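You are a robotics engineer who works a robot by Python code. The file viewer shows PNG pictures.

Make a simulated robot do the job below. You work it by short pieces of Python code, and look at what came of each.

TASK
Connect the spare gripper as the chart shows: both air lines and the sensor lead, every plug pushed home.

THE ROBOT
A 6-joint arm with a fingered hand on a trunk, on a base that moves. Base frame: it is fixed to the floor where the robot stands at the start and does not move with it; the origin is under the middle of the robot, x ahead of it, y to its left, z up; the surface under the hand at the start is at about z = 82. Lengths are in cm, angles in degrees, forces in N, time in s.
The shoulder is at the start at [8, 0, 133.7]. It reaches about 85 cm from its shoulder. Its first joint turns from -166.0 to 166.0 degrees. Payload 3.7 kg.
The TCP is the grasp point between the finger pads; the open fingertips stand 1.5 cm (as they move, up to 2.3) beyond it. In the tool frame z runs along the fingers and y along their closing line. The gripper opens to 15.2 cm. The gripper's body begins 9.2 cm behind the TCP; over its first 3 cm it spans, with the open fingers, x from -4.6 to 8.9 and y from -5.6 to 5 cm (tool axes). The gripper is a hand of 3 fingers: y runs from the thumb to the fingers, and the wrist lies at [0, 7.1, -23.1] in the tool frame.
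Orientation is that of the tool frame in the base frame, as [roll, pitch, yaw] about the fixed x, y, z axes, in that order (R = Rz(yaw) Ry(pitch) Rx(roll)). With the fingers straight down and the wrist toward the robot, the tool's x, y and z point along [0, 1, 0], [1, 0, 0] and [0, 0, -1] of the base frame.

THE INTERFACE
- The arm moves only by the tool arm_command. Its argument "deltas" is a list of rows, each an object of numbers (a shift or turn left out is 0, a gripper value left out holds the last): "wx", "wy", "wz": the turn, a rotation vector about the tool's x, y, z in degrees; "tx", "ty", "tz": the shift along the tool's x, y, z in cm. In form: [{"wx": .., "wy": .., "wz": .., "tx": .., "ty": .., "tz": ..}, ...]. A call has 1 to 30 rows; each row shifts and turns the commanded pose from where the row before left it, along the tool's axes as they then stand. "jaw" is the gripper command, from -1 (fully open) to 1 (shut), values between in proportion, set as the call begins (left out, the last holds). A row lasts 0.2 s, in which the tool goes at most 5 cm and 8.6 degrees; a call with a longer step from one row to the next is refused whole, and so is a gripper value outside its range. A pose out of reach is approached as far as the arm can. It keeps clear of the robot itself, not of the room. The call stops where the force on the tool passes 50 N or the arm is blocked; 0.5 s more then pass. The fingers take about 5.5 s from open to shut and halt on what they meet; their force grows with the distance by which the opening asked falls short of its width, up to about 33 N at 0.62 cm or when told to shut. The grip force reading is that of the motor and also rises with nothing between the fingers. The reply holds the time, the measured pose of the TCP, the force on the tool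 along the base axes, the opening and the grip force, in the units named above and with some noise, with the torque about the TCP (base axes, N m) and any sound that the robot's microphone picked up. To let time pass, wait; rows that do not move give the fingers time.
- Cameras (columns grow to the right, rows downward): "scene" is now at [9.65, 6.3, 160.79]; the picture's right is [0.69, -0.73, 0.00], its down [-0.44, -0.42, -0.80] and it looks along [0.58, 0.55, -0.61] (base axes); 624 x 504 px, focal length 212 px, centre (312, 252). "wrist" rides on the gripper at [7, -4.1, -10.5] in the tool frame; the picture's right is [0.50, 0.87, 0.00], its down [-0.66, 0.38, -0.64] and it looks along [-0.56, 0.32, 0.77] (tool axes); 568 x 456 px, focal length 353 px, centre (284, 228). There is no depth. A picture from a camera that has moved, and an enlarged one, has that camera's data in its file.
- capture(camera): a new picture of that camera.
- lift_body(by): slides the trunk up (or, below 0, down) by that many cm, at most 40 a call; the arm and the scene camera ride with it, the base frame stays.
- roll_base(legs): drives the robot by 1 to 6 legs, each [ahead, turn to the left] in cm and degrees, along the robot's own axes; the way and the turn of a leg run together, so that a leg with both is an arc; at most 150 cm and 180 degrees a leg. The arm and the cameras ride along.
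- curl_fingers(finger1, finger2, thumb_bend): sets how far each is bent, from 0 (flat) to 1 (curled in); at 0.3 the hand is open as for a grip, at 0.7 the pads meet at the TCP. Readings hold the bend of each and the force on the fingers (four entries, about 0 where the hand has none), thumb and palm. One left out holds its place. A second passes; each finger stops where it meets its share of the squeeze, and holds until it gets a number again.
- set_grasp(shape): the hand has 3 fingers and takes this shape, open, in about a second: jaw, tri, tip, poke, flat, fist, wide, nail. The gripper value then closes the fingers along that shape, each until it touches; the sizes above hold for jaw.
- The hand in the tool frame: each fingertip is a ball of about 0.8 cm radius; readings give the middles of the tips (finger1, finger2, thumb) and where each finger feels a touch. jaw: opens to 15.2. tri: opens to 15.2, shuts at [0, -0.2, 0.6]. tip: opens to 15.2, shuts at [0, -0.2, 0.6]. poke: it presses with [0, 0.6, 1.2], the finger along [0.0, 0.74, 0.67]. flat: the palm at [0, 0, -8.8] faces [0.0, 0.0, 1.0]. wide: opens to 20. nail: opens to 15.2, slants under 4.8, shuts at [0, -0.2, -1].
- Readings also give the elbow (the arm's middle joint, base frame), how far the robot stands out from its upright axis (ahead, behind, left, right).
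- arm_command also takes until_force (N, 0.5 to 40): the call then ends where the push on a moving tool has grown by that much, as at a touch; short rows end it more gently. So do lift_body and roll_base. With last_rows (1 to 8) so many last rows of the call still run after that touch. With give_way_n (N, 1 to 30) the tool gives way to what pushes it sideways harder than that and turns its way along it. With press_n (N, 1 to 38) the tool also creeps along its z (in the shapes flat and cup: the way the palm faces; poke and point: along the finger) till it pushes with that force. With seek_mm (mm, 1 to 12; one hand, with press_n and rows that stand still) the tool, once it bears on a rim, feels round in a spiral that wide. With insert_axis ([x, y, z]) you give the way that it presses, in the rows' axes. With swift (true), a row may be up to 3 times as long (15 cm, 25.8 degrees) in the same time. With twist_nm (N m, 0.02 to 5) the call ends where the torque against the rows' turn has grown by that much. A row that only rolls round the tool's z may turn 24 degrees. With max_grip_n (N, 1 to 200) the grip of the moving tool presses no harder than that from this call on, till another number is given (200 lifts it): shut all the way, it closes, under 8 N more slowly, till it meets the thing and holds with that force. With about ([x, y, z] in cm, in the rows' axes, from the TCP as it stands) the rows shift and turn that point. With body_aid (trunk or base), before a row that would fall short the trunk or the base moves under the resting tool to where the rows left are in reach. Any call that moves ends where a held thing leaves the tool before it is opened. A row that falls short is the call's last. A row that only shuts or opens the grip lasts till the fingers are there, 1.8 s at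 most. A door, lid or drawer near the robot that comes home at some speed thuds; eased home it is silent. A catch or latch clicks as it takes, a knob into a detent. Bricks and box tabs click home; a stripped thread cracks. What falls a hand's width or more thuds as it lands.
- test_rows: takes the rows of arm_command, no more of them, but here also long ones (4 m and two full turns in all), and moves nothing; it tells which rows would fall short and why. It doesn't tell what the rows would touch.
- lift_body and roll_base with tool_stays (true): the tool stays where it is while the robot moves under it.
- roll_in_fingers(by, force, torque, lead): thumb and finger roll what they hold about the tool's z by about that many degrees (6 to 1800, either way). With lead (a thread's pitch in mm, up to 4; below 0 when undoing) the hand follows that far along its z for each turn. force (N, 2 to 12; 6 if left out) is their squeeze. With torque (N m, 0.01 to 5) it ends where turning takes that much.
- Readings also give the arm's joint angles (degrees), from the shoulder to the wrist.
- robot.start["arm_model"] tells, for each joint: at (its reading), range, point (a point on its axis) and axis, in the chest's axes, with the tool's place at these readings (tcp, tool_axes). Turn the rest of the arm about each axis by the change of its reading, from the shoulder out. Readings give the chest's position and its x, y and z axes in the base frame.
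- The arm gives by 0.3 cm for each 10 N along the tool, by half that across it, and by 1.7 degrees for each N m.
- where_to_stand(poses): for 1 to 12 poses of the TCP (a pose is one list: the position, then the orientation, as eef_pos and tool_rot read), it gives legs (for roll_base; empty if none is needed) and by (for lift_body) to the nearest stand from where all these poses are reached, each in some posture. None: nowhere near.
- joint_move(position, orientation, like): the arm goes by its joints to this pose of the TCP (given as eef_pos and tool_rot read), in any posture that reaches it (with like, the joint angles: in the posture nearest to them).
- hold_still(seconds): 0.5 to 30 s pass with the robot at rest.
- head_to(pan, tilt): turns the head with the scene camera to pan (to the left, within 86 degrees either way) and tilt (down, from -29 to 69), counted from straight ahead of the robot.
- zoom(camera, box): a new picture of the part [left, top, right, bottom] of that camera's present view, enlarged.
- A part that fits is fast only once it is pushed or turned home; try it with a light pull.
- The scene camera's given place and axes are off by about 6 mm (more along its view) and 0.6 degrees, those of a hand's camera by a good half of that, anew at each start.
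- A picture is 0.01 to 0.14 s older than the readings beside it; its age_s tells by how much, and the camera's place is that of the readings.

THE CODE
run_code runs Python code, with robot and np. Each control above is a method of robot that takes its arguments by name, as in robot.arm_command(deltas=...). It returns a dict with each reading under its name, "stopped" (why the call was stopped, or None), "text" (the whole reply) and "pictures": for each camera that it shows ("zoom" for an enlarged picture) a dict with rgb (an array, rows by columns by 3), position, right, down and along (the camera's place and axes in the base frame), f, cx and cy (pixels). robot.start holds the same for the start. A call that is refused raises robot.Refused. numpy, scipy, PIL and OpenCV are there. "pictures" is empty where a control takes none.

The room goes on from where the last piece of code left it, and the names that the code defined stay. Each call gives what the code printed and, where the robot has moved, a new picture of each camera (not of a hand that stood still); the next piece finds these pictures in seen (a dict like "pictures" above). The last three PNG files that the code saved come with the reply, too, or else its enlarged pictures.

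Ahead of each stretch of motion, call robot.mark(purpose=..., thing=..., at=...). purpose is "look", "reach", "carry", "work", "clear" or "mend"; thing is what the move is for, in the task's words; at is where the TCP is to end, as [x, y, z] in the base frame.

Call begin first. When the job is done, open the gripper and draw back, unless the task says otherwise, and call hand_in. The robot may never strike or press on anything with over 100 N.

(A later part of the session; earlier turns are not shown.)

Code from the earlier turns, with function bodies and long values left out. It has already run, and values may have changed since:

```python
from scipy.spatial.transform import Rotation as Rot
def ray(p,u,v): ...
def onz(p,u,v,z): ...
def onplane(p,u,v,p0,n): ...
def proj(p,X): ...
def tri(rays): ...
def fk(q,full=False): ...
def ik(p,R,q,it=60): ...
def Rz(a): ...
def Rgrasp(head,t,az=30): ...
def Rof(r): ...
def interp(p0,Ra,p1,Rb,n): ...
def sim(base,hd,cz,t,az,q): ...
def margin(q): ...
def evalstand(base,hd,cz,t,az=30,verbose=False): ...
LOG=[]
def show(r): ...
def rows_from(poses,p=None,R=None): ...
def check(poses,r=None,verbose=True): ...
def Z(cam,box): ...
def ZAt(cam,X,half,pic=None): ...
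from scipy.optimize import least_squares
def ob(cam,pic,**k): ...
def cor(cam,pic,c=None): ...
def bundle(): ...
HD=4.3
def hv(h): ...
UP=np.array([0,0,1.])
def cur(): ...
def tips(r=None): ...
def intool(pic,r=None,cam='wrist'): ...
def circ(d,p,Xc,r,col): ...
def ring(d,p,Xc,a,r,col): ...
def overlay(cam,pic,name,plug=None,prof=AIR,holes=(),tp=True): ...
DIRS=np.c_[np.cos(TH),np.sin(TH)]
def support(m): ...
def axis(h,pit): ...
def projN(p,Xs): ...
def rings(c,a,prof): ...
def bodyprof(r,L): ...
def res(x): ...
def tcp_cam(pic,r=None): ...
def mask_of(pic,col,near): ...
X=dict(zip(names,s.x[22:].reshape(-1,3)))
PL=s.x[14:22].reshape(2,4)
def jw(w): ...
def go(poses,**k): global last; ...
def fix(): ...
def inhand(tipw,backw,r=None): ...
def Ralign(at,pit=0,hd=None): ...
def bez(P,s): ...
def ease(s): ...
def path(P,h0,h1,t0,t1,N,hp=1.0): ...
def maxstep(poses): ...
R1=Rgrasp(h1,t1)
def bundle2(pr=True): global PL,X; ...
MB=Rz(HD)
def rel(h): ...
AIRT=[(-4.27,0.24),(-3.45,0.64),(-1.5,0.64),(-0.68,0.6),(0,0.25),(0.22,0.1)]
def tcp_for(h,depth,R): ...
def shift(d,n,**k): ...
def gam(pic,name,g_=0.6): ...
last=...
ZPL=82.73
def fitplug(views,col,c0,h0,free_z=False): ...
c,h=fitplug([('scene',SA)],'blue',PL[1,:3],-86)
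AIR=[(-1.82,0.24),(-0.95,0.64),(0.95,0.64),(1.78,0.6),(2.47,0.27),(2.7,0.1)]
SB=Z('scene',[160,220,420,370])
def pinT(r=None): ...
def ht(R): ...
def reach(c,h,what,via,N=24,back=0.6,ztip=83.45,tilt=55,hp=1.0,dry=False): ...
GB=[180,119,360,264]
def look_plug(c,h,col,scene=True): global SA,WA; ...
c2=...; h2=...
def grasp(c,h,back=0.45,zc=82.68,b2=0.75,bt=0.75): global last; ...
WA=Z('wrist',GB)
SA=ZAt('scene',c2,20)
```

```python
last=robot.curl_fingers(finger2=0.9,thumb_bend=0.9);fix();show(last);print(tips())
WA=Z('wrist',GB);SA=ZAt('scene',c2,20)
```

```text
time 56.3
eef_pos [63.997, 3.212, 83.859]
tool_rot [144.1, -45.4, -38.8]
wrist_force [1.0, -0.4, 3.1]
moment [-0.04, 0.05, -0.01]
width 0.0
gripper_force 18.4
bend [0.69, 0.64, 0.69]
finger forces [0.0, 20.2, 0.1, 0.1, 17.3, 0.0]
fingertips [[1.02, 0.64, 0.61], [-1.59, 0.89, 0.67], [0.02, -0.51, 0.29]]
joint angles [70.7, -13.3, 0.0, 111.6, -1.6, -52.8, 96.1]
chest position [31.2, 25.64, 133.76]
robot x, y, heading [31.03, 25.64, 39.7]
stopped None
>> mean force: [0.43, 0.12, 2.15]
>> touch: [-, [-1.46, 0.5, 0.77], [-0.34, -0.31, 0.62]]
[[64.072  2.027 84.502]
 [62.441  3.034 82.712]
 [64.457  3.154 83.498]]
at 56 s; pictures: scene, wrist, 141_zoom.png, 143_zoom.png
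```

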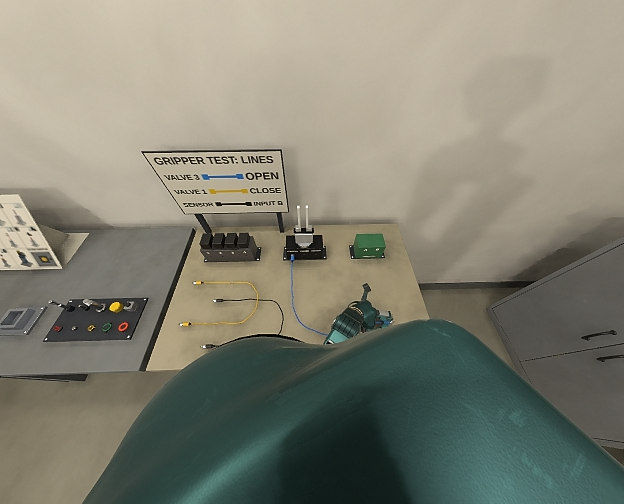

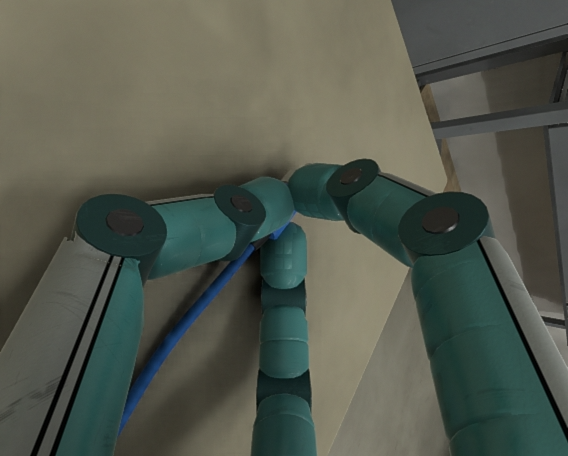

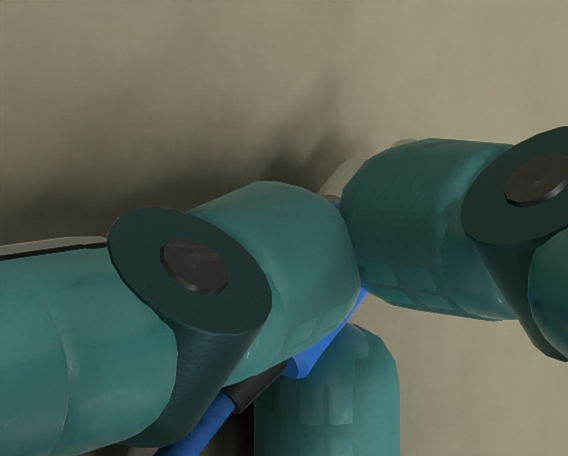

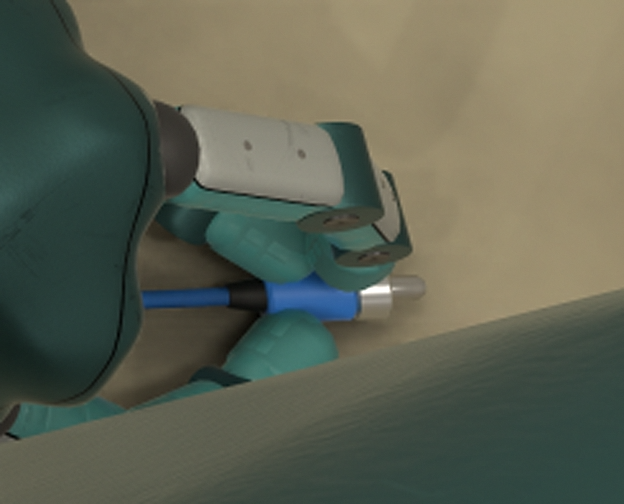

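```python
cs=cor('scene',SA);a_=onz(cs,231,297,ZPL);b_=onz(cs,412,287,ZPL);h=np.degrees(np.arctan2(*(b_-a_)[1::-1]));c=a_+1.82*hv(h);print(c,h)
PT23=np.array([-0.83,-0.47,0.6])
R=Rgrasp(h,55);g=c-0.5*hv(h);g[2]=83.0;pe=g-R@PT23;print(pe,last['eef_pos'])
robot.mark(purpose='mend',thing='second blue air line plug',at=[float(x) for x in pe])
p,R_=cur()
go([(p+UP*0.15,R_),(p+UP*0.3,R_),((p+pe)/2+UP*0.25,R),(pe+UP*0.1,R)],jaw=jw(2.3));show(last);print(tips())
c2,h2=look_plug(c,h,'blue')
```

```text
[63.687  2.328 82.73 ] -84.28468226641287
[63.651  2.771 84.125] [63.997, 3.212, 83.859]
time 57.6
eef_pos [63.622, 2.694, 84.254]
tool_rot [144.7, -44.9, -39.1]
wrist_force [-0.5, -0.6, -1.1]
moment [0.02, -0.02, -0.01]
width 2.51
gripper_force 0.0
bend [0.64, 0.63, 0.63]
finger forces [0.1, 0.0, 0.0, 0.1, 0.1, 0.0]
fingertips [[1.77, 0.92, 0.74], [-1.96, 1.13, 0.61], [-0.02, -1.87, 0.46]]
joint angles [72.6, -13.3, 0.0, 112.7, 0.5, -54.2, 94.0]
chest position [31.16, 25.62, 133.78]
robot x, y, heading [31.03, 25.64, 39.7]
stopped None
>> joints allow a turn about the tool's z of: [30.0, -300.0]
[[63.891  0.957 85.452]
 [61.656  2.649 82.98 ]
 [65.203  3.033 83.209]]
fit [ 63.684   2.573 -83.163  82.73 ] rms 1.5590703133722241
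plug rel tips (fwd,left,up) [ 0.296  0.221 -0.364] heading -83.16322044473192 (np.float64(-84.18784938819468), np.float64(54.68278820182381))
at 58 s; pictures: scene, wrist, o1.png, o2.png
```

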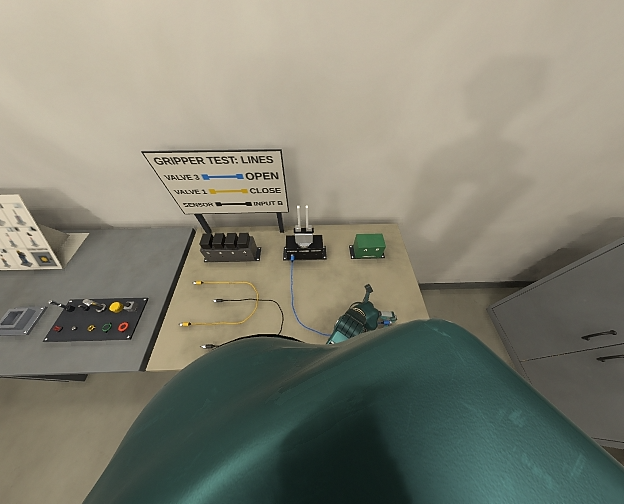

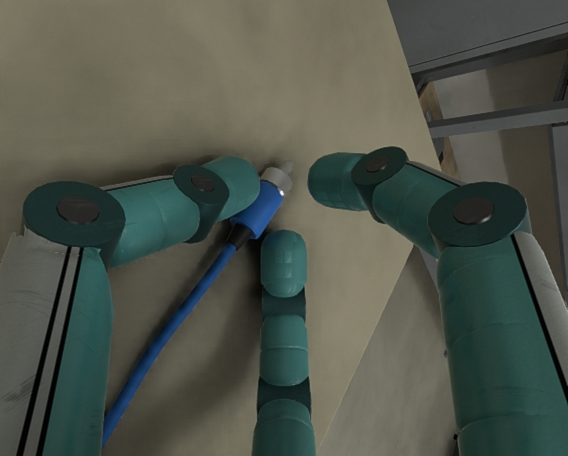

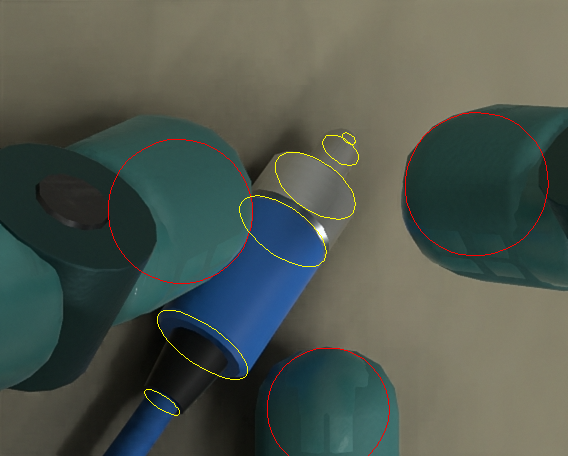

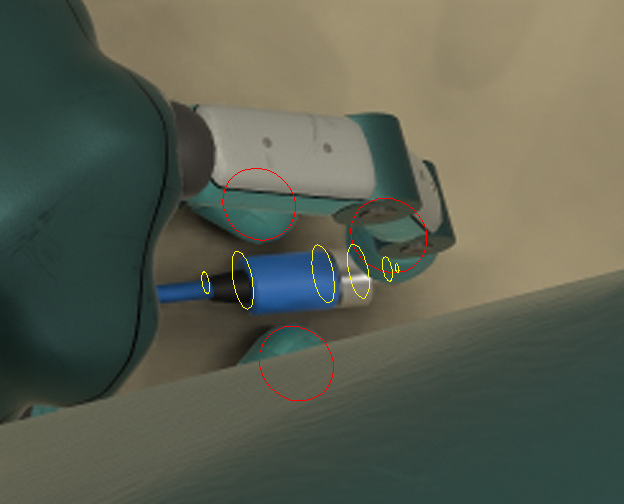

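```python
def grasp(c,h,back=0.45,zc=83.72,b1=0.70,narrow=None):
    global last
    p,R=cur();g=c-back*hv(h)
    def at(z): return (np.array([g[0],g[1],z]),R)
    k={} if narrow is None else dict(jaw=jw(narrow))
    go([at(max(p[2]-0.25,zc+0.45)),at(zc+0.27)]+([at(zc+0.27)] if narrow else []),**k);print('down',last['wrist_force'],last['finger forces'],tips()[1:,2],Rz(h).T@(c-cur()[0]))
    p,R=cur()
    go([(p-UP*0.15,R),(p-UP*0.27,R)]+[(p-UP*0.27,R)]*4,jaw=jw(0.3));print('shut',last['mean force'],last['finger forces'],last['fingertips'])
    last=robot.curl_fingers(finger1=b1);fix();show(last);print(tips())
grasp(c2,-84.3)
WA=Z('wrist',GB);SA=ZAt('scene',c2,20)
```

```text
down [0.0, -1.0, -0.3] [0.0, 0.1, 0.1, 0.0, 0.4, 0.0] [82.857 82.877] [ 0.53  -0.025 -1.313]
shut [0.07, -0.17, 4.9] [0.0, 30.0, 0.0, 0.0, 32.0, 0.0] [[-0.03, -0.04, -0.13], [-0.98, 0.61, 0.47], [-0.04, -1.18, 0.29]]
time 60.7
eef_pos [63.63, 3.14, 84.012]
tool_rot [144.6, -45.3, -39.0]
wrist_force [-1.2, -0.8, 5.9]
moment [0.03, 0.03, 0.0]
width 0.07
gripper_force 31.5
bend [0.7, 0.69, 0.67]
finger forces [0.0, 31.4, 0.0, 0.0, 31.8, 0.0]
fingertips [[0.72, 0.4, 0.6], [-0.92, 0.49, 0.47], [-0.04, -1.18, 0.29]]
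joint angles [71.7, -13.6, 0.0, 112.0, -0.4, -53.0, 95.0]
chest position [31.12, 25.72, 133.56]
robot x, y, heading [31.03, 25.64, 39.7]
stopped None
>> mean force: [-0.28, -0.2, 6.95]
>> touch: [-, [-1.07, -0.02, 1.11], [-0.45, -0.94, 0.84]]
[[63.742  2.183 84.343]
 [62.759  2.981 83.288]
 [64.616  3.363 83.336]]
at 61 s; pictures: scene, wrist, 157_zoom.png, 159_zoom.png
```

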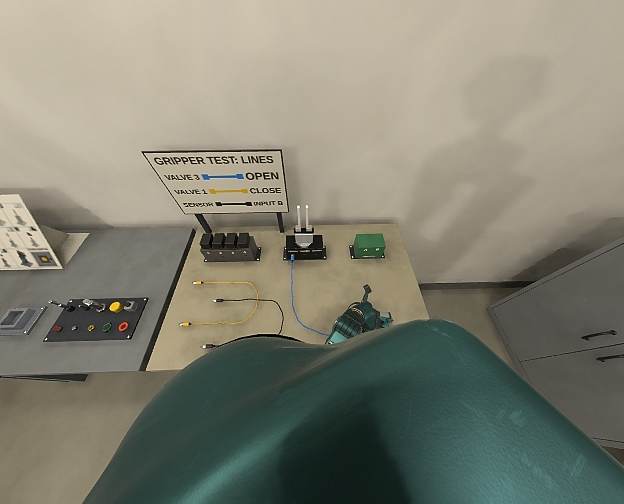

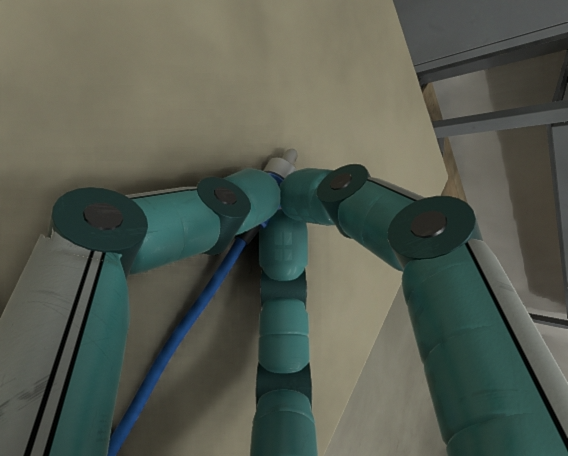

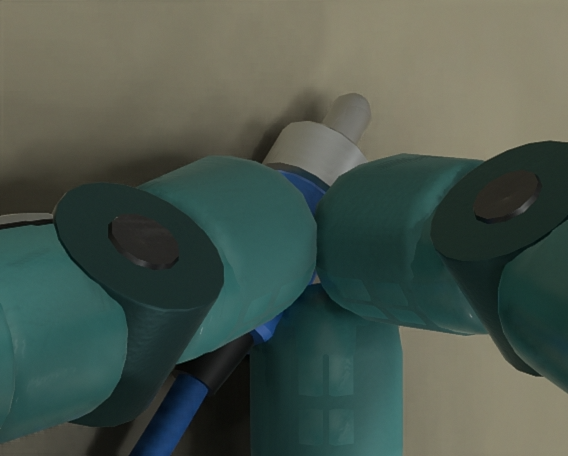

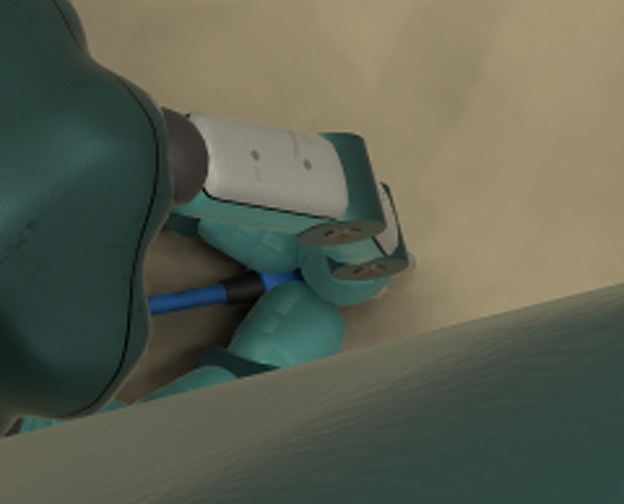

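```python
def lift(what,h_):
    robot.mark(purpose='carry',thing=what,at=[float(x) for x in X[h_]-6.3*hv(HD)+UP*1.2])
    p,R=cur()
    go([(p+UP*z,R) for z in (0.4,1.0,1.8,2.8,3.8)]);show(last);print(tips())
lift('second blue air line plug to valve 3','V3')
WA=Z('wrist',GB);SA=ZAt('scene',tips()[1:].mean(0),20)
```

```text
time 62.1
eef_pos [63.478, 2.986, 87.532]
tool_rot [144.8, -44.9, -39.1]
wrist_force [-0.1, 0.5, 0.6]
moment [-0.02, -0.01, 0.0]
width 0.07
gripper_force 28.2
bend [0.7, 0.69, 0.67]
finger forces [0.0, 28.8, 0.0, 0.0, 28.7, 0.1]
fingertips [[0.72, 0.4, 0.6], [-0.92, 0.49, 0.47], [-0.04, -1.18, 0.29]]
joint angles [72.1, -13.0, 0.0, 119.6, 0.1, -61.4, 94.6]
chest position [31.19, 25.62, 133.85]
robot x, y, heading [31.03, 25.64, 39.7]
stopped None
>> touch: [-, [-1.01, 0.0, 1.09], [-0.5, -1.0, 0.89]]
>> joints allow a turn about the tool's z of: [40.0, -80.0]
[[63.592  2.027 87.856]
 [62.605  2.831 86.811]
 [64.461  3.214 86.854]]
at 62 s; pictures: scene, wrist, 163_zoom.png, 165_zoom.png
```

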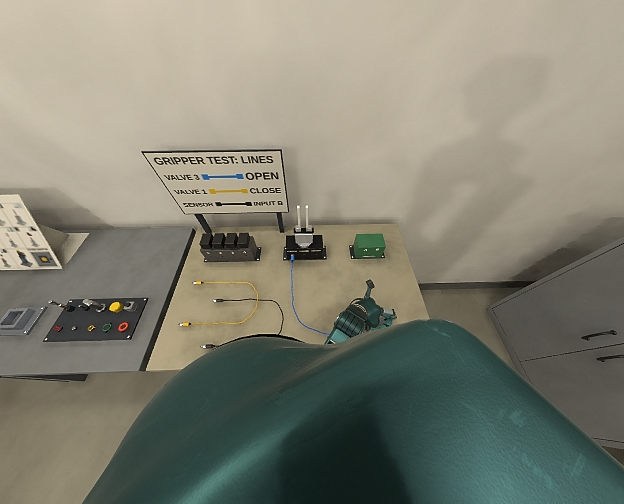

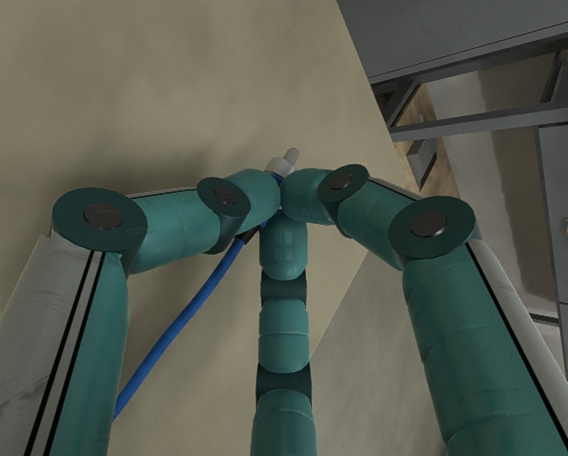

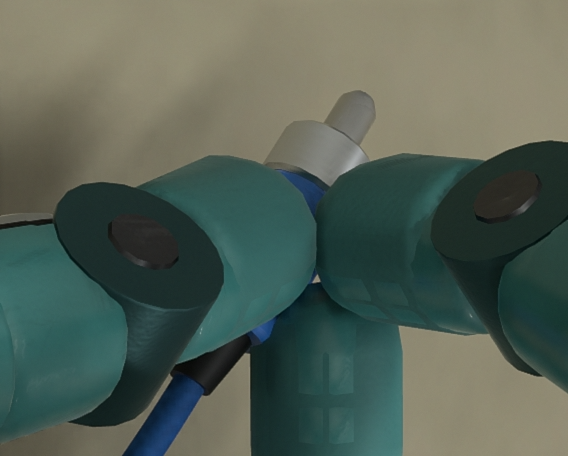

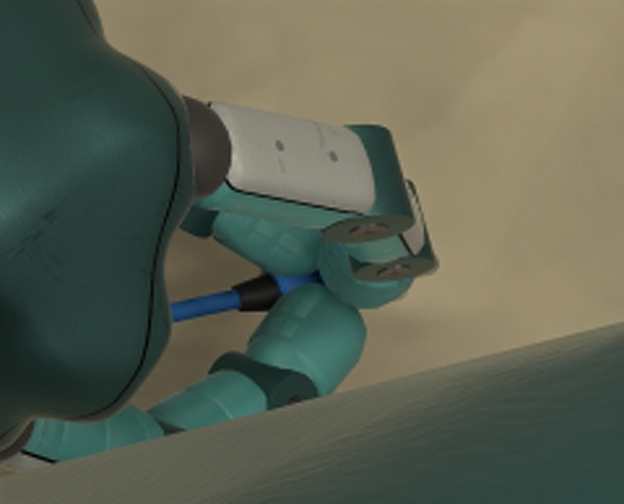

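```python
cw=cor('wrist',WA);cs=cor('scene',SA)
back=tri([ray(cw,188,385),ray(cs,241,298)]);print(back)
o,d1=ray(cs,241,298);_,d2=ray(cs,421,298-0.175*180);tipw=onplane(cw,354,111,back[0],np.cross(d1,d2))
d=tipw-back[0];print(tipw,np.linalg.norm(d),np.degrees(np.arctan2(d[1],d[0])),np.degrees(np.arcsin(d[2]/np.linalg.norm(d))))
TIPT,AXT=inhand(tipw,back[0]);print(TIPT,AXT,Ralign(AXT))
def carry(h_,via,N=28,hp=1.0,stand=3.5,pit=0.5):
    global R1,WA,SA
    h1,t1=Ralign(AXT,pit=pit);R1=Rgrasp(h1,t1);pe=tcp_for(h_,-stand,R1)
    p,R=cur();h0,t0=ht(R)
    poses=path([p]+[np.array(v,float) for v in via]+[pe],h0,h1,t0,t1,N,hp)
    t=robot.test_rows(deltas=rows_from(poses))['text'];print(pe,maxstep(poses),t)
    if not t.startswith('every'): check(poses);return
    go(poses);show(last);print(rel(h_))
    WA=Z('wrist',[250,80,390,192]);SA=ZAt('scene',X[h_]-3*hv(HD),22)
if abs(d[2])<0.6: carry('V3',[(68,14,93),(79,40,95),(78,55,90)],N=30,hp=1.3)
```

```text
(array([63.311,  4.265, 86.225]), [np.float64(0.08015402349598925), np.float64(0.08015402349599132)])
[64.195  0.091 86.292] 4.267562962070037 -78.04216370703074 0.9032366133417676
[ 0.812 -0.009  3.126] [0.562 0.204 0.802] [-1.711 53.72 ]
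[80.057 60.901 87.818] (np.float64(3.781513179719322), np.float64(3.139414853362443)) every row is in reach
fingertips at the last pose, as now bent (base frame): [[81.1, 60.9, 87.9], [80.2, 60.0, 86.9], [80.1, 61.9, 87.0]]
time 68.5
eef_pos [80.148, 61.016, 87.532]
tool_rot [145.0, -44.6, 42.9]
wrist_force [-0.5, -0.3, -0.8]
moment [-0.02, 0.05, 0.0]
width 0.07
gripper_force 29.5
bend [0.7, 0.69, 0.67]
finger forces [0.1, 29.1, 0.0, 0.0, 28.6, 0.0]
fingertips [[0.72, 0.4, 0.6], [-0.92, 0.49, 0.47], [-0.04, -1.18, 0.29]]
joint angles [-4.1, 10.2, 0.0, 94.2, 5.2, -59.8, 87.9]
chest position [31.21, 25.64, 133.85]
robot x, y, heading [31.03, 25.64, 39.7]
stopped None
>> touch: [-, [-0.99, -0.01, 1.11], [-0.45, -0.91, 0.89]]
>> joints allow a turn about the tool's z of: [50.0, -290.0]
[ 3.398 -0.094  0.282]
at 69 s; pictures: scene, wrist, 170_zoom.png, 172_zoom.png
```

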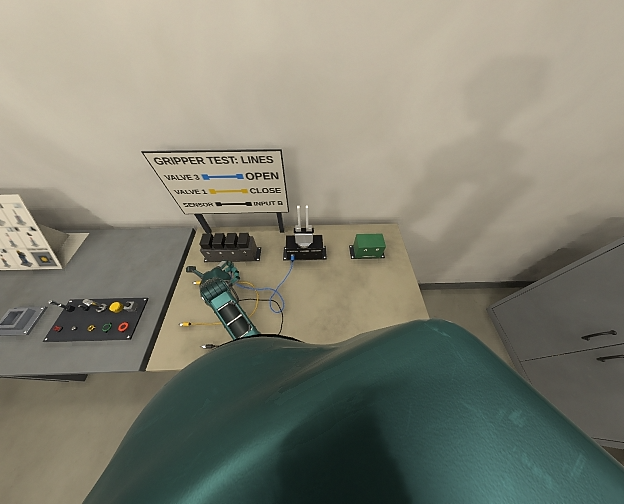

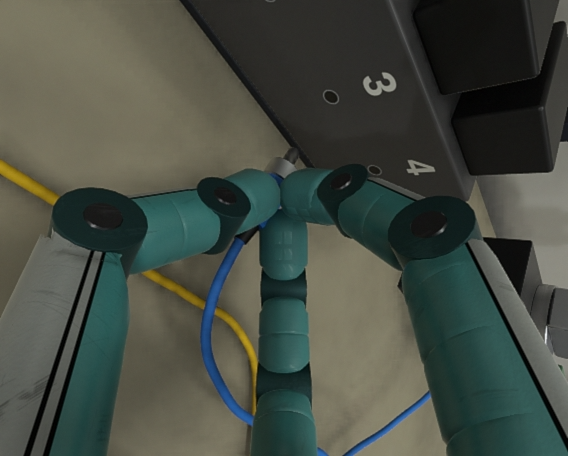

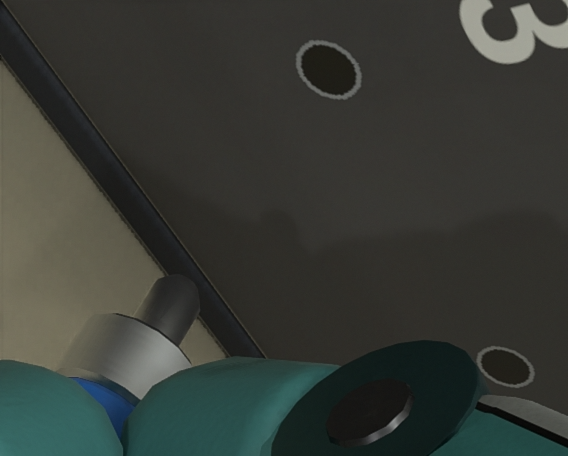

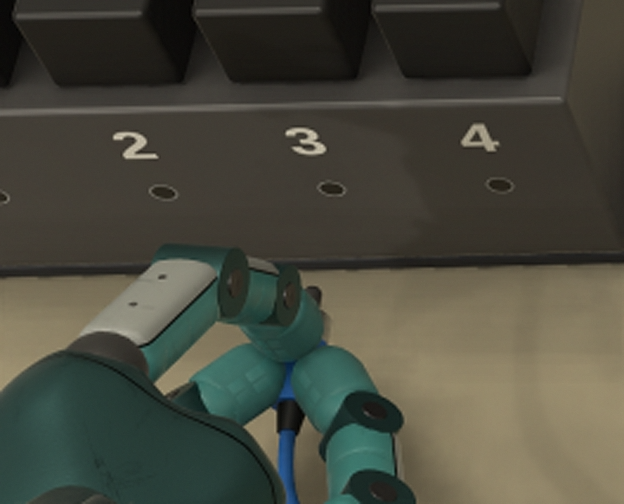

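```python
cw=cor('wrist',WA);cs=cor('scene',SA)
tp_=tri([ray(cw,174,299),ray(cs,311,295)]);hl=tri([ray(cw,328.5,69.5),ray(cs,331.5,188.5)]);bk=tri([ray(cor('wrist',seen['wrist']),240,241),ray(cs,287,433)])
print(tp_,hl,bk);d=tp_[0]-bk[0];print(np.linalg.norm(d),np.degrees(np.arctan2(d[1],d[0])),np.degrees(np.arcsin(d[2]/np.linalg.norm(d))))
off=MB.T@(hl[0]-tp_[0]);print('stereo',off)
ob('wrist',WA,V3=(328.5,69.5),V4=(505.5,367));ob('scene',SA,V3=(331.5,188.5),V2=(163.5,192.5),V4=(500,185.5))
bundle2(False);print(X['V3'],rel('V3'))
off2=(off+rel('V3'))/2
if np.abs(off-rel('V3')).max()<0.25:
    robot.mark(purpose='work',thing='blue air line plug into valve 3',at=[float(x) for x in tcp_for('V3',0.7,R1)])
    shift(off2-np.array([0.55,0,0]),6,until_force=4);show(last);print(rel('V3'))
    PB=[245,110,340,186];WA=Z('wrist',PB);gam(WA,'o1.png');SA=ZAt('scene',X['V3']-1*hv(HD),14);gam(SA,'o2.png')
```

```text
(array([83.15 , 61.344, 86.229]), [np.float64(0.01532453104695838), np.float64(0.015324531046959067)]) (array([86.569, 61.56 , 86.477]), [np.float64(0.01524299287683158), np.float64(0.015242992876842436)]) (array([78.841, 60.94 , 86.059]), [np.float64(0.008248617451659978), np.float64(0.008248617451696819)])
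4.331313401696046 5.346492374978372 2.2403708798182698
stereo [ 3.425 -0.04   0.248]
[86.572 61.543 86.502] [ 3.471 -0.045  0.227]
time 70.1
eef_pos [83.2, 61.214, 88.008]
tool_rot [145.1, -44.8, 42.8]
wrist_force [-0.4, 0.2, 0.0]
moment [-0.02, 0.02, 0.06]
width 0.07
gripper_force 29.1
bend [0.7, 0.69, 0.67]
finger forces [0.1, 29.1, 0.1, 0.0, 28.6, 0.0]
fingertips [[0.72, 0.4, 0.6], [-0.92, 0.49, 0.47], [-0.04, -1.18, 0.29]]
joint angles [-1.3, 14.2, 0.0, 89.3, 7.6, -59.1, 84.7]
chest position [31.22, 25.63, 133.85]
robot x, y, heading [31.03, 25.64, 39.7]
stopped None
>> touch: [-, [-0.97, 0.03, 1.08], [-0.54, -0.96, 1.02]]
>> joints allow a turn about the tool's z of: [50.0, -280.0]
[ 0.41  -0.016 -0.255]
at 70 s; pictures: scene, wrist, o1.png, o2.png
```

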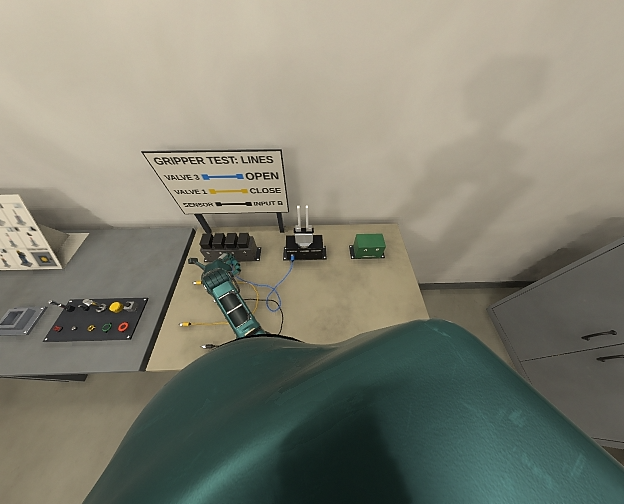

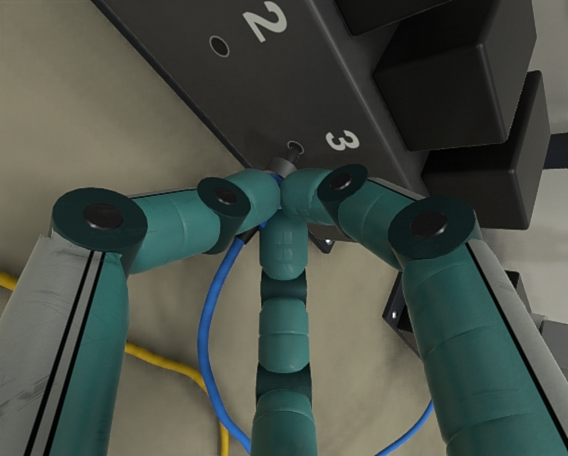

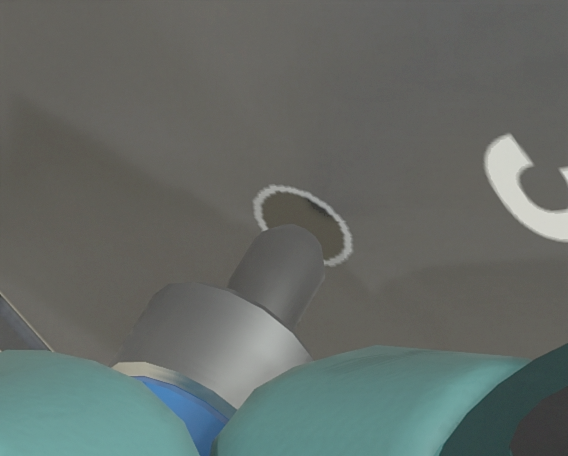

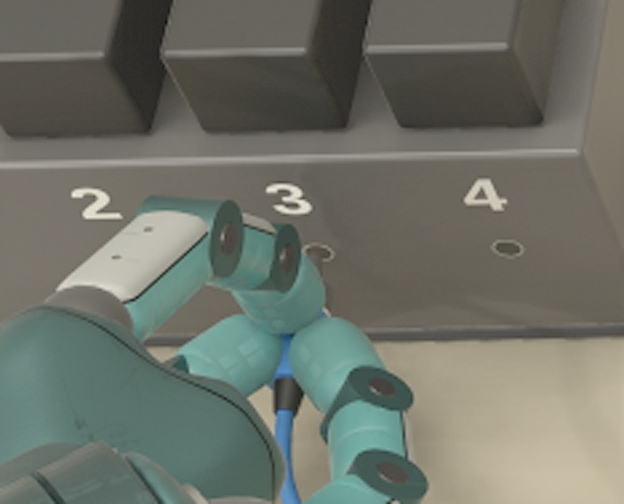

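```python
cw=cor('wrist',WA);cs=cor('scene',SA)
tp_=tri([ray(cw,287,262),ray(cs,311.5,266)]);hl=tri([ray(cw,303,225),ray(cs,319,252.5)]);off=MB.T@(hl[0]-tp_[0]);print(off,tp_[1],hl[1])
for dd in (0.4,0.5,0.6): print(dd,MB.T@(onplane(cw,303,225,tp_[0]+dd*hv(HD),hv(HD))-tp_[0]))
ob('wrist',WA,V3=(303,225));ob('wrist',seen['wrist'],V2=(220,46.5))
def enter(off,depth=0.7):
    p,R=cur();lat=MB@np.array([0,off[1],off[2]]);n=int(round((off[0]+depth-0.1)/0.16))
    p1=p+lat+0.1*hv(HD)
    go([(p1,R)]+interp(p1,R,p+lat+(off[0]+depth)*hv(HD),R,n),until_force=5);show(last)
if np.abs(off[1:]).max()<0.2:
    enter(off);print(rel('V3'))
    WA=Z('wrist',PB);gam(WA,'o1.png')
```

```text
[ 0.463 -0.068 -0.142] [np.float64(0.08157939314428263), np.float64(0.08157939314430313)] [np.float64(0.050078703235514346), np.float64(0.05007870323550333)]
0.4 [0.4   0.026 0.015]
0.5 [ 0.5   -0.059 -0.108]
0.6 [ 0.6   -0.145 -0.231]
time 72.1
eef_pos [83.617, 61.046, 87.589]
tool_rot [145.2, -44.5, 42.9]
wrist_force [-0.1, 0.2, -0.4]
moment [0.02, 0.03, 0.02]
width 0.14
gripper_force 31.3
bend [0.7, 0.7, 0.67]
finger forces [0.0, 30.4, 0.0, 0.0, 31.7, 0.1]
fingertips [[0.72, 0.4, 0.6], [-0.92, 0.49, 0.47], [-0.04, -1.18, 0.29]]
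joint angles [-0.5, 15.0, 0.0, 87.8, 8.3, -58.7, 83.7]
chest position [31.17, 25.63, 133.85]
robot x, y, heading [31.03, 25.65, 39.7]
stopped stopped in row 7: the force on the tool changed by as much as was asked; the commanded pose now lies on the row's line, as far along as the tool got
>> touch: [-, [-0.99, 0.03, 1.17], [-0.51, -1.19, 1.14]]
>> joints allow a turn about the tool's z of: [50.0, -280.0]
>> stopped in row 7: the force on the tool changed by as much as was asked; the commanded pose now lies on the row's line, as far along as the tool got
[0.013 0.176 0.179]
at 72 s; pictures: scene, wrist, o1.png
```

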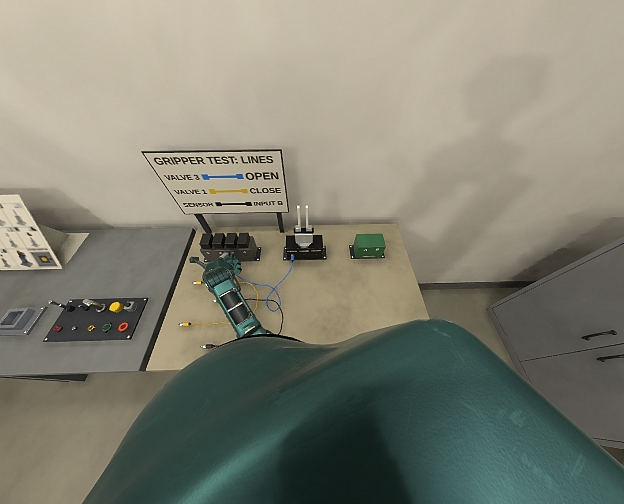

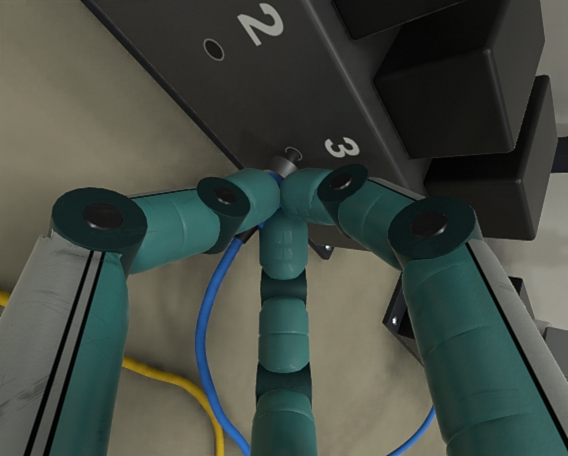

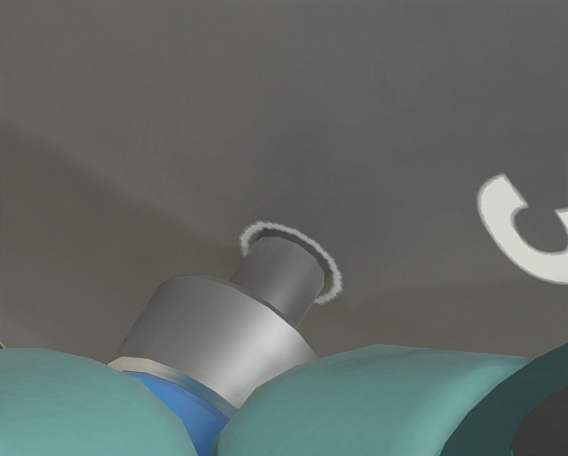

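```python
shift([1.45,0.04,0.0],10,until_force=18);show(last);print(rel('V3'))
WA=Z('wrist',PB);gam(WA,'o1.png');SA=ZAt('scene',X['V3']-1*hv(HD),14);gam(SA,'o2.png')
```

```text
time 74.6
eef_pos [83.908, 61.071, 87.402]
tool_rot [146.2, -43.5, 42.1]
wrist_force [-4.5, 0.7, 2.6]
moment [0.03, 0.0, 0.04]
width 0.13
gripper_force 32.9
bend [0.7, 0.7, 0.67]
finger forces [0.1, 31.8, 0.0, 0.0, 34.5, 0.0]
fingertips [[0.72, 0.4, 0.6], [-0.92, 0.49, 0.47], [-0.04, -1.18, 0.29]]
joint angles [0.0, 15.8, 0.0, 86.6, 9.3, -59.6, 83.3]
chest position [30.99, 25.59, 133.79]
robot x, y, heading [31.04, 25.66, 39.7]
stopped stopped in row 10: the force on the tool changed by as much as was asked; the commanded pose now lies on the row's line, as far along as the tool got
>> touch: [-, [-0.99, -0.04, 1.28], [-0.48, -1.1, 1.13]]
>> joints allow a turn about the tool's z of: [50.0, -280.0]
>> stopped in row 10: the force on the tool changed by as much as was asked; the commanded pose now lies on the row's line, as far along as the tool got
[-0.251  0.18   0.429]
at 75 s; pictures: scene, wrist, o1.png, o2.png
```

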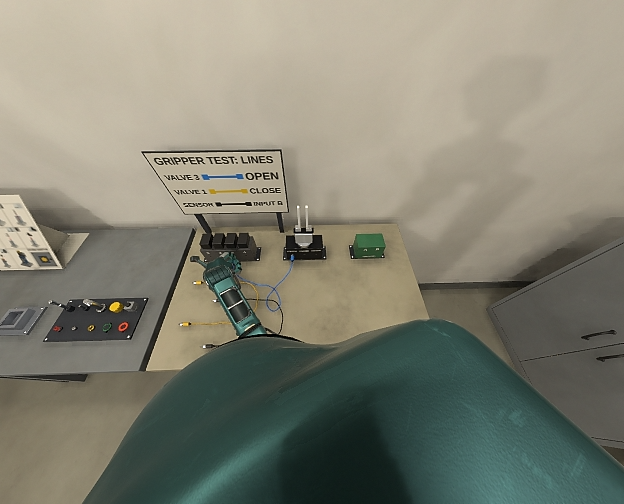

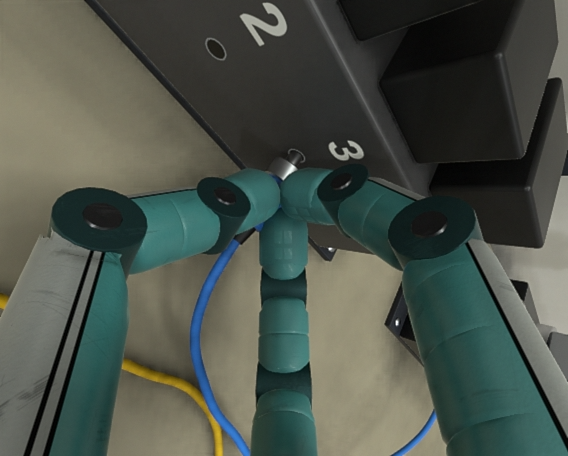

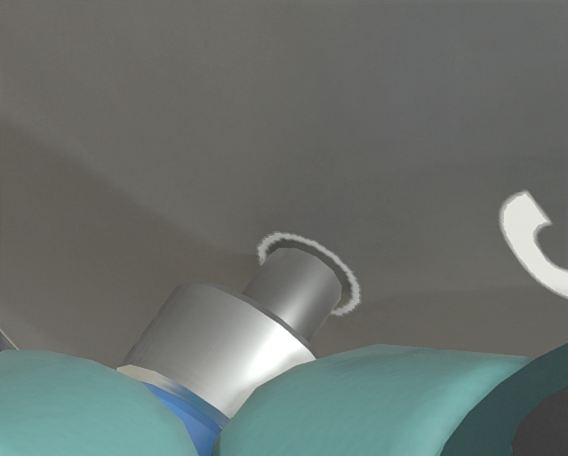

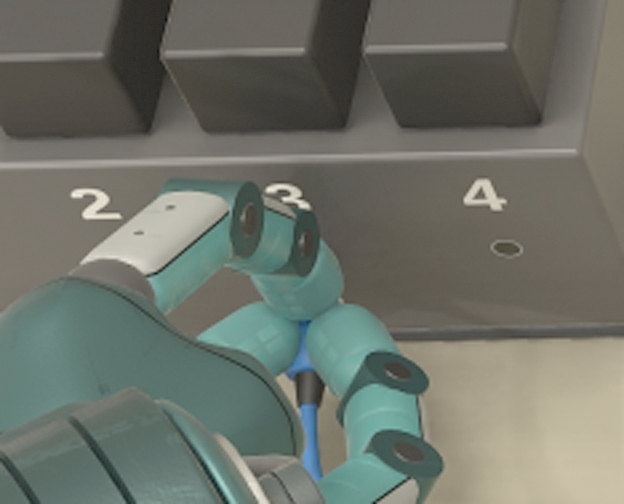

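```python
WG=Z('wrist',GB);cw=cor('wrist',WA);cs=cor('scene',SA)
hl=tri([ray(cw,309.5,274),ray(cs,319.5,252.5)]);print(hl,X['V3'])
gam(WG,'o1.png')
p,R=cur()
overlay('wrist',WG,'o2.png',(p+R@TIPT,R@AXT),AIRT,holes=[hl[0]],tp=False)
```

```text
(array([86.588, 61.492, 86.506]), [np.float64(0.03629819704305387), np.float64(0.03629819704304851)]) [86.572 61.543 86.502]
at 75 s; pictures: o1.png, o2.png
```

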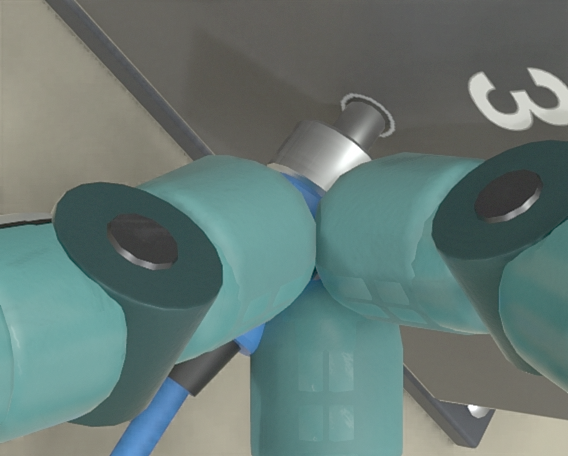

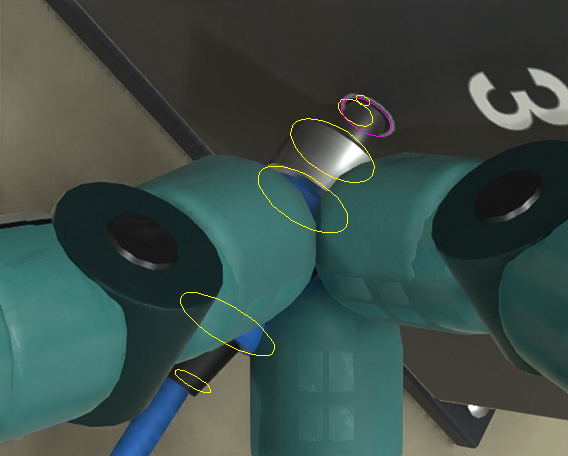

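```python
cg=cor('wrist',WG)
bk=tri([ray(cg,181,387),ray(cs,308,403)]);print(bk, MB.T@(hl[0]-bk[0]))
o,dr=ray(cg,364,119)
# tip ball on its ray, 4.3 from the back point
bq=dr@(o-bk[0]);cq=(o-bk[0])@(o-bk[0])-4.3**2
for t_ in (-bq-np.sqrt(bq*bq-cq),-bq+np.sqrt(bq*bq-cq)):
    tp2=o+dr*t_;d=tp2-bk[0];print(MB.T@(hl[0]-tp2),np.degrees(np.arctan2(d[1],d[0])),np.degrees(np.arcsin(d[2]/4.3)))
print(tips());print(ht(cur()[1]),ht(R1))
for r in LOG[-4:]: print(r['raw'],r['eef_pos'],ht(Rof(r)))
```

```text
(array([82.532, 60.958, 85.808]), [np.float64(0.009901685040342945), np.float64(0.009901685040341477)]) [4.084 0.229 0.698]
[ 1.846 -1.719 -2.414] 45.33109557908782 46.36010955712558
[-0.199  0.213  0.32 ] 4.515840698782671 5.041124397239962
[[84.883 61.054 87.697]
 [83.921 60.182 86.683]
 [83.796 62.074 86.724]]
(np.float64(-2.10197107825273), np.float64(52.9311097445006)) (np.float64(-1.7111801975229792), np.float64(54.223146118037924))
[80.05, 60.92, 87.64] [80.148, 61.016, 87.532] (np.float64(-2.0205128015056744), np.float64(54.32000804277172))
[83.06, 61.12, 87.94] [83.2, 61.214, 88.008] (np.float64(-1.9129789221748514), np.float64(54.411780977709185))
[83.55, 60.97, 87.63] [83.617, 61.046, 87.589] (np.float64(-1.8581990741627847), np.float64(54.14860014146337))
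[83.75, 61.03, 87.43] [83.908, 61.071, 87.402] (np.float64(-2.10197107825273), np.float64(52.9311097445006))
at 75 s; pictures: none, as the robot has not moved
```

```python
def swing(piv,dpitch,dyaw,extra=(0,0,0),n=4):
    p,R=cur();poses=[]
    for s in np.arange(1,n+1)/n:
        Q=MB@Rot.from_euler('yz',[dpitch*s,dyaw*s],degrees=True).as_matrix()@MB.T
        poses.append((piv+Q@(p-piv)+MB@np.array(extra)*s,Q@R))
    return go(poses+[poses[-1]]*2)
HV3=hl[0]
swing(HV3,7.5,-2.8,(-0.1,0,0));show(last);print(ht(cur()[1]),rel('V3'))
WG=Z('wrist',GB);gam(WG,'o1.png');SA=ZAt('scene',X['V3']-1*hv(HD),14);gam(SA,'o2.png');WA=Z('wrist',PB);gam(WA,'o3.png')
```

```text
time 75.9
eef_pos [83.888, 61.22, 87.655]
tool_rot [151.9, -37.4, 35.7]
wrist_force [-3.3, 0.1, 0.6]
moment [0.03, 0.03, 0.03]
width 0.13
gripper_force 33.2
bend [0.7, 0.7, 0.67]
finger forces [0.0, 31.8, 0.0, 0.1, 34.2, 0.1]
fingertips [[0.72, 0.4, 0.6], [-0.92, 0.49, 0.47], [-0.04, -1.18, 0.29]]
joint angles [0.9, 20.3, 0.0, 85.0, 10.9, -67.8, 88.2]
chest position [31.04, 25.61, 133.79]
robot x, y, heading [31.03, 25.64, 39.7]
stopped None
>> mean force: [-3.59, 0.19, 1.0]
>> touch: [-, [-0.93, -0.06, 1.29], [-0.57, -1.02, 1.09]]
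>> joints allow a turn about the tool's z of: [60.0, -280.0]
(np.float64(-5.619031490166471), np.float64(45.51082632545394)) [-0.045  0.161  0.548]
at 76 s; pictures: scene, wrist, o1.png, o2.png, o3.png
```

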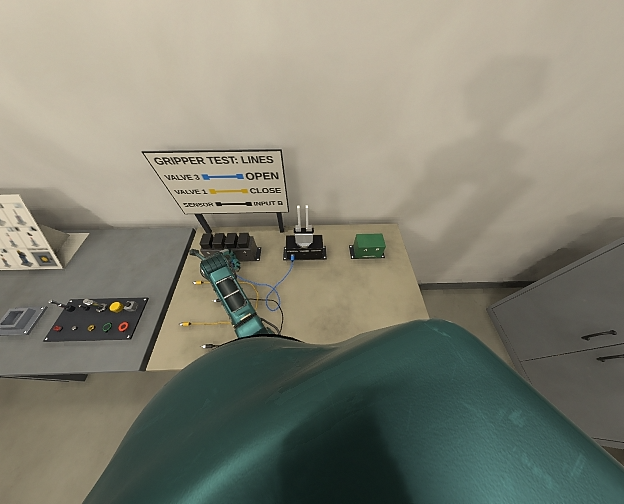

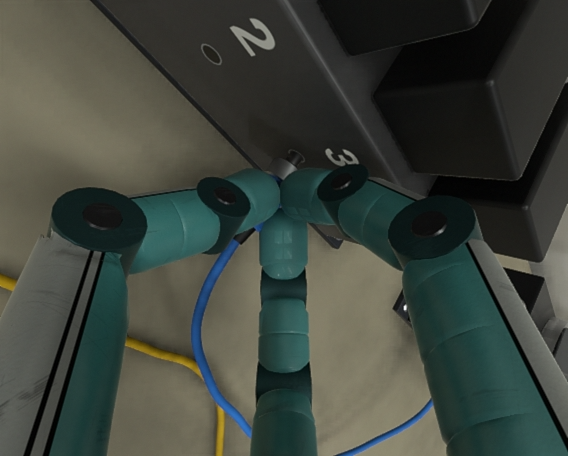

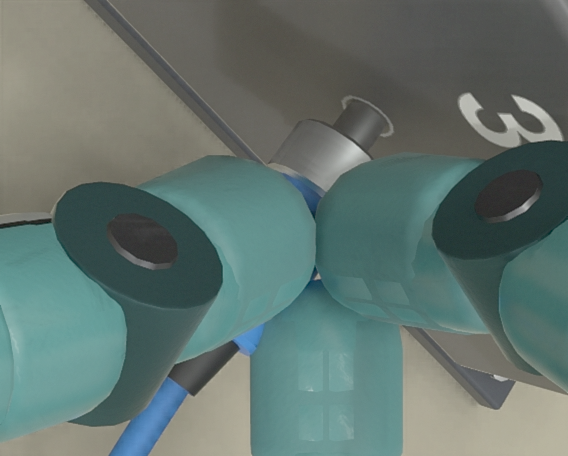

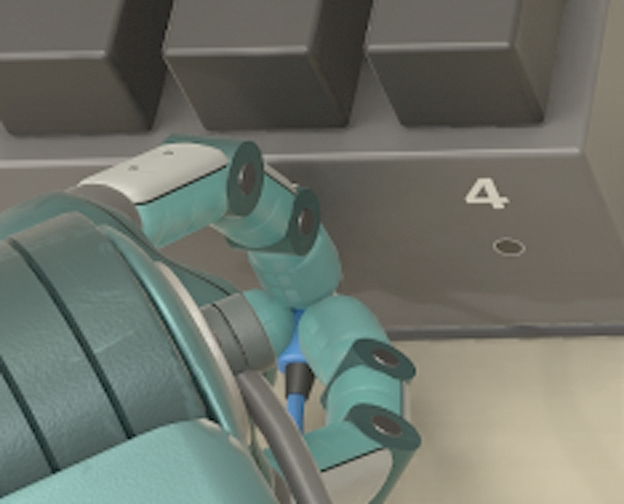

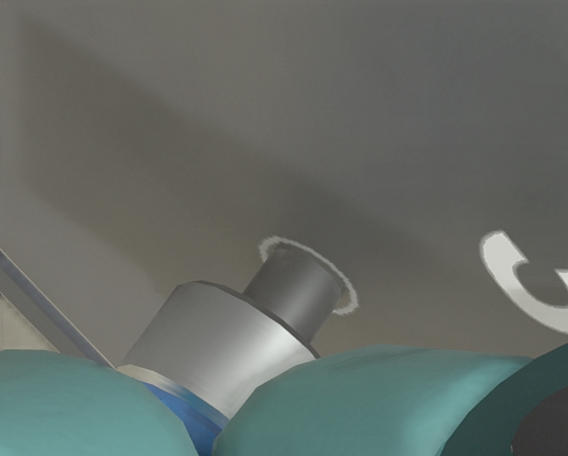

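```python
cg=cor('wrist',WG);cs=cor('scene',SA)
bk=tri([ray(cg,181,387),ray(cs,297,393)]);hl=tri([ray(cg,367.5,116),ray(cs,321,250.5)]);o_=MB.T@(hl[0]-bk[0]);print(o_,bk[1],hl[1])
p,R=cur();pe=p+MB@np.array([0.7,0.5*o_[1],0.15+0.5*o_[2]])
go(interp(p,R,pe,R,5)+[(pe,R)]*2,until_force=22);show(last);print(ht(cur()[1]),rel('V3'))
WG=Z('wrist',GB);gam(WG,'o1.png');SA=ZAt('scene',X['V3']-1*hv(HD),14);gam(SA,'o2.png');WA=Z('wrist',PB);gam(WA,'o3.png')
```

```text
[4.146 0.058 0.176] [np.float64(0.08082651022646133), np.float64(0.08082651022646713)] [np.float64(0.06111396648652625), np.float64(0.0611139664865409)]
time 77.5
eef_pos [84.076, 61.223, 87.729]
tool_rot [152.1, -37.0, 35.6]
wrist_force [-10.3, -1.3, 0.4]
moment [-0.05, 0.11, -0.01]
width 0.13
gripper_force 32.5
bend [0.7, 0.7, 0.67]
finger forces [0.0, 31.4, 0.0, 0.0, 33.5, 0.0]
fingertips [[0.72, 0.4, 0.6], [-0.92, 0.49, 0.47], [-0.04, -1.18, 0.29]]
joint angles [1.1, 21.0, 0.0, 84.3, 11.2, -68.3, 88.1]
chest position [30.99, 25.74, 133.78]
robot x, y, heading [31.03, 25.64, 39.7]
stopped None
>> mean force: [-10.04, -1.12, 0.2]
>> touch: [-, [-1.01, 0.02, 1.36], [-0.45, -1.14, 1.08]]
>> joints allow a turn about the tool's z of: [60.0, -280.0]
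(np.float64(-5.741097850766543), np.float64(45.10525387737333)) [-0.22   0.173  0.494]
at 78 s; pictures: scene, wrist, o1.png, o2.png, o3.png
```

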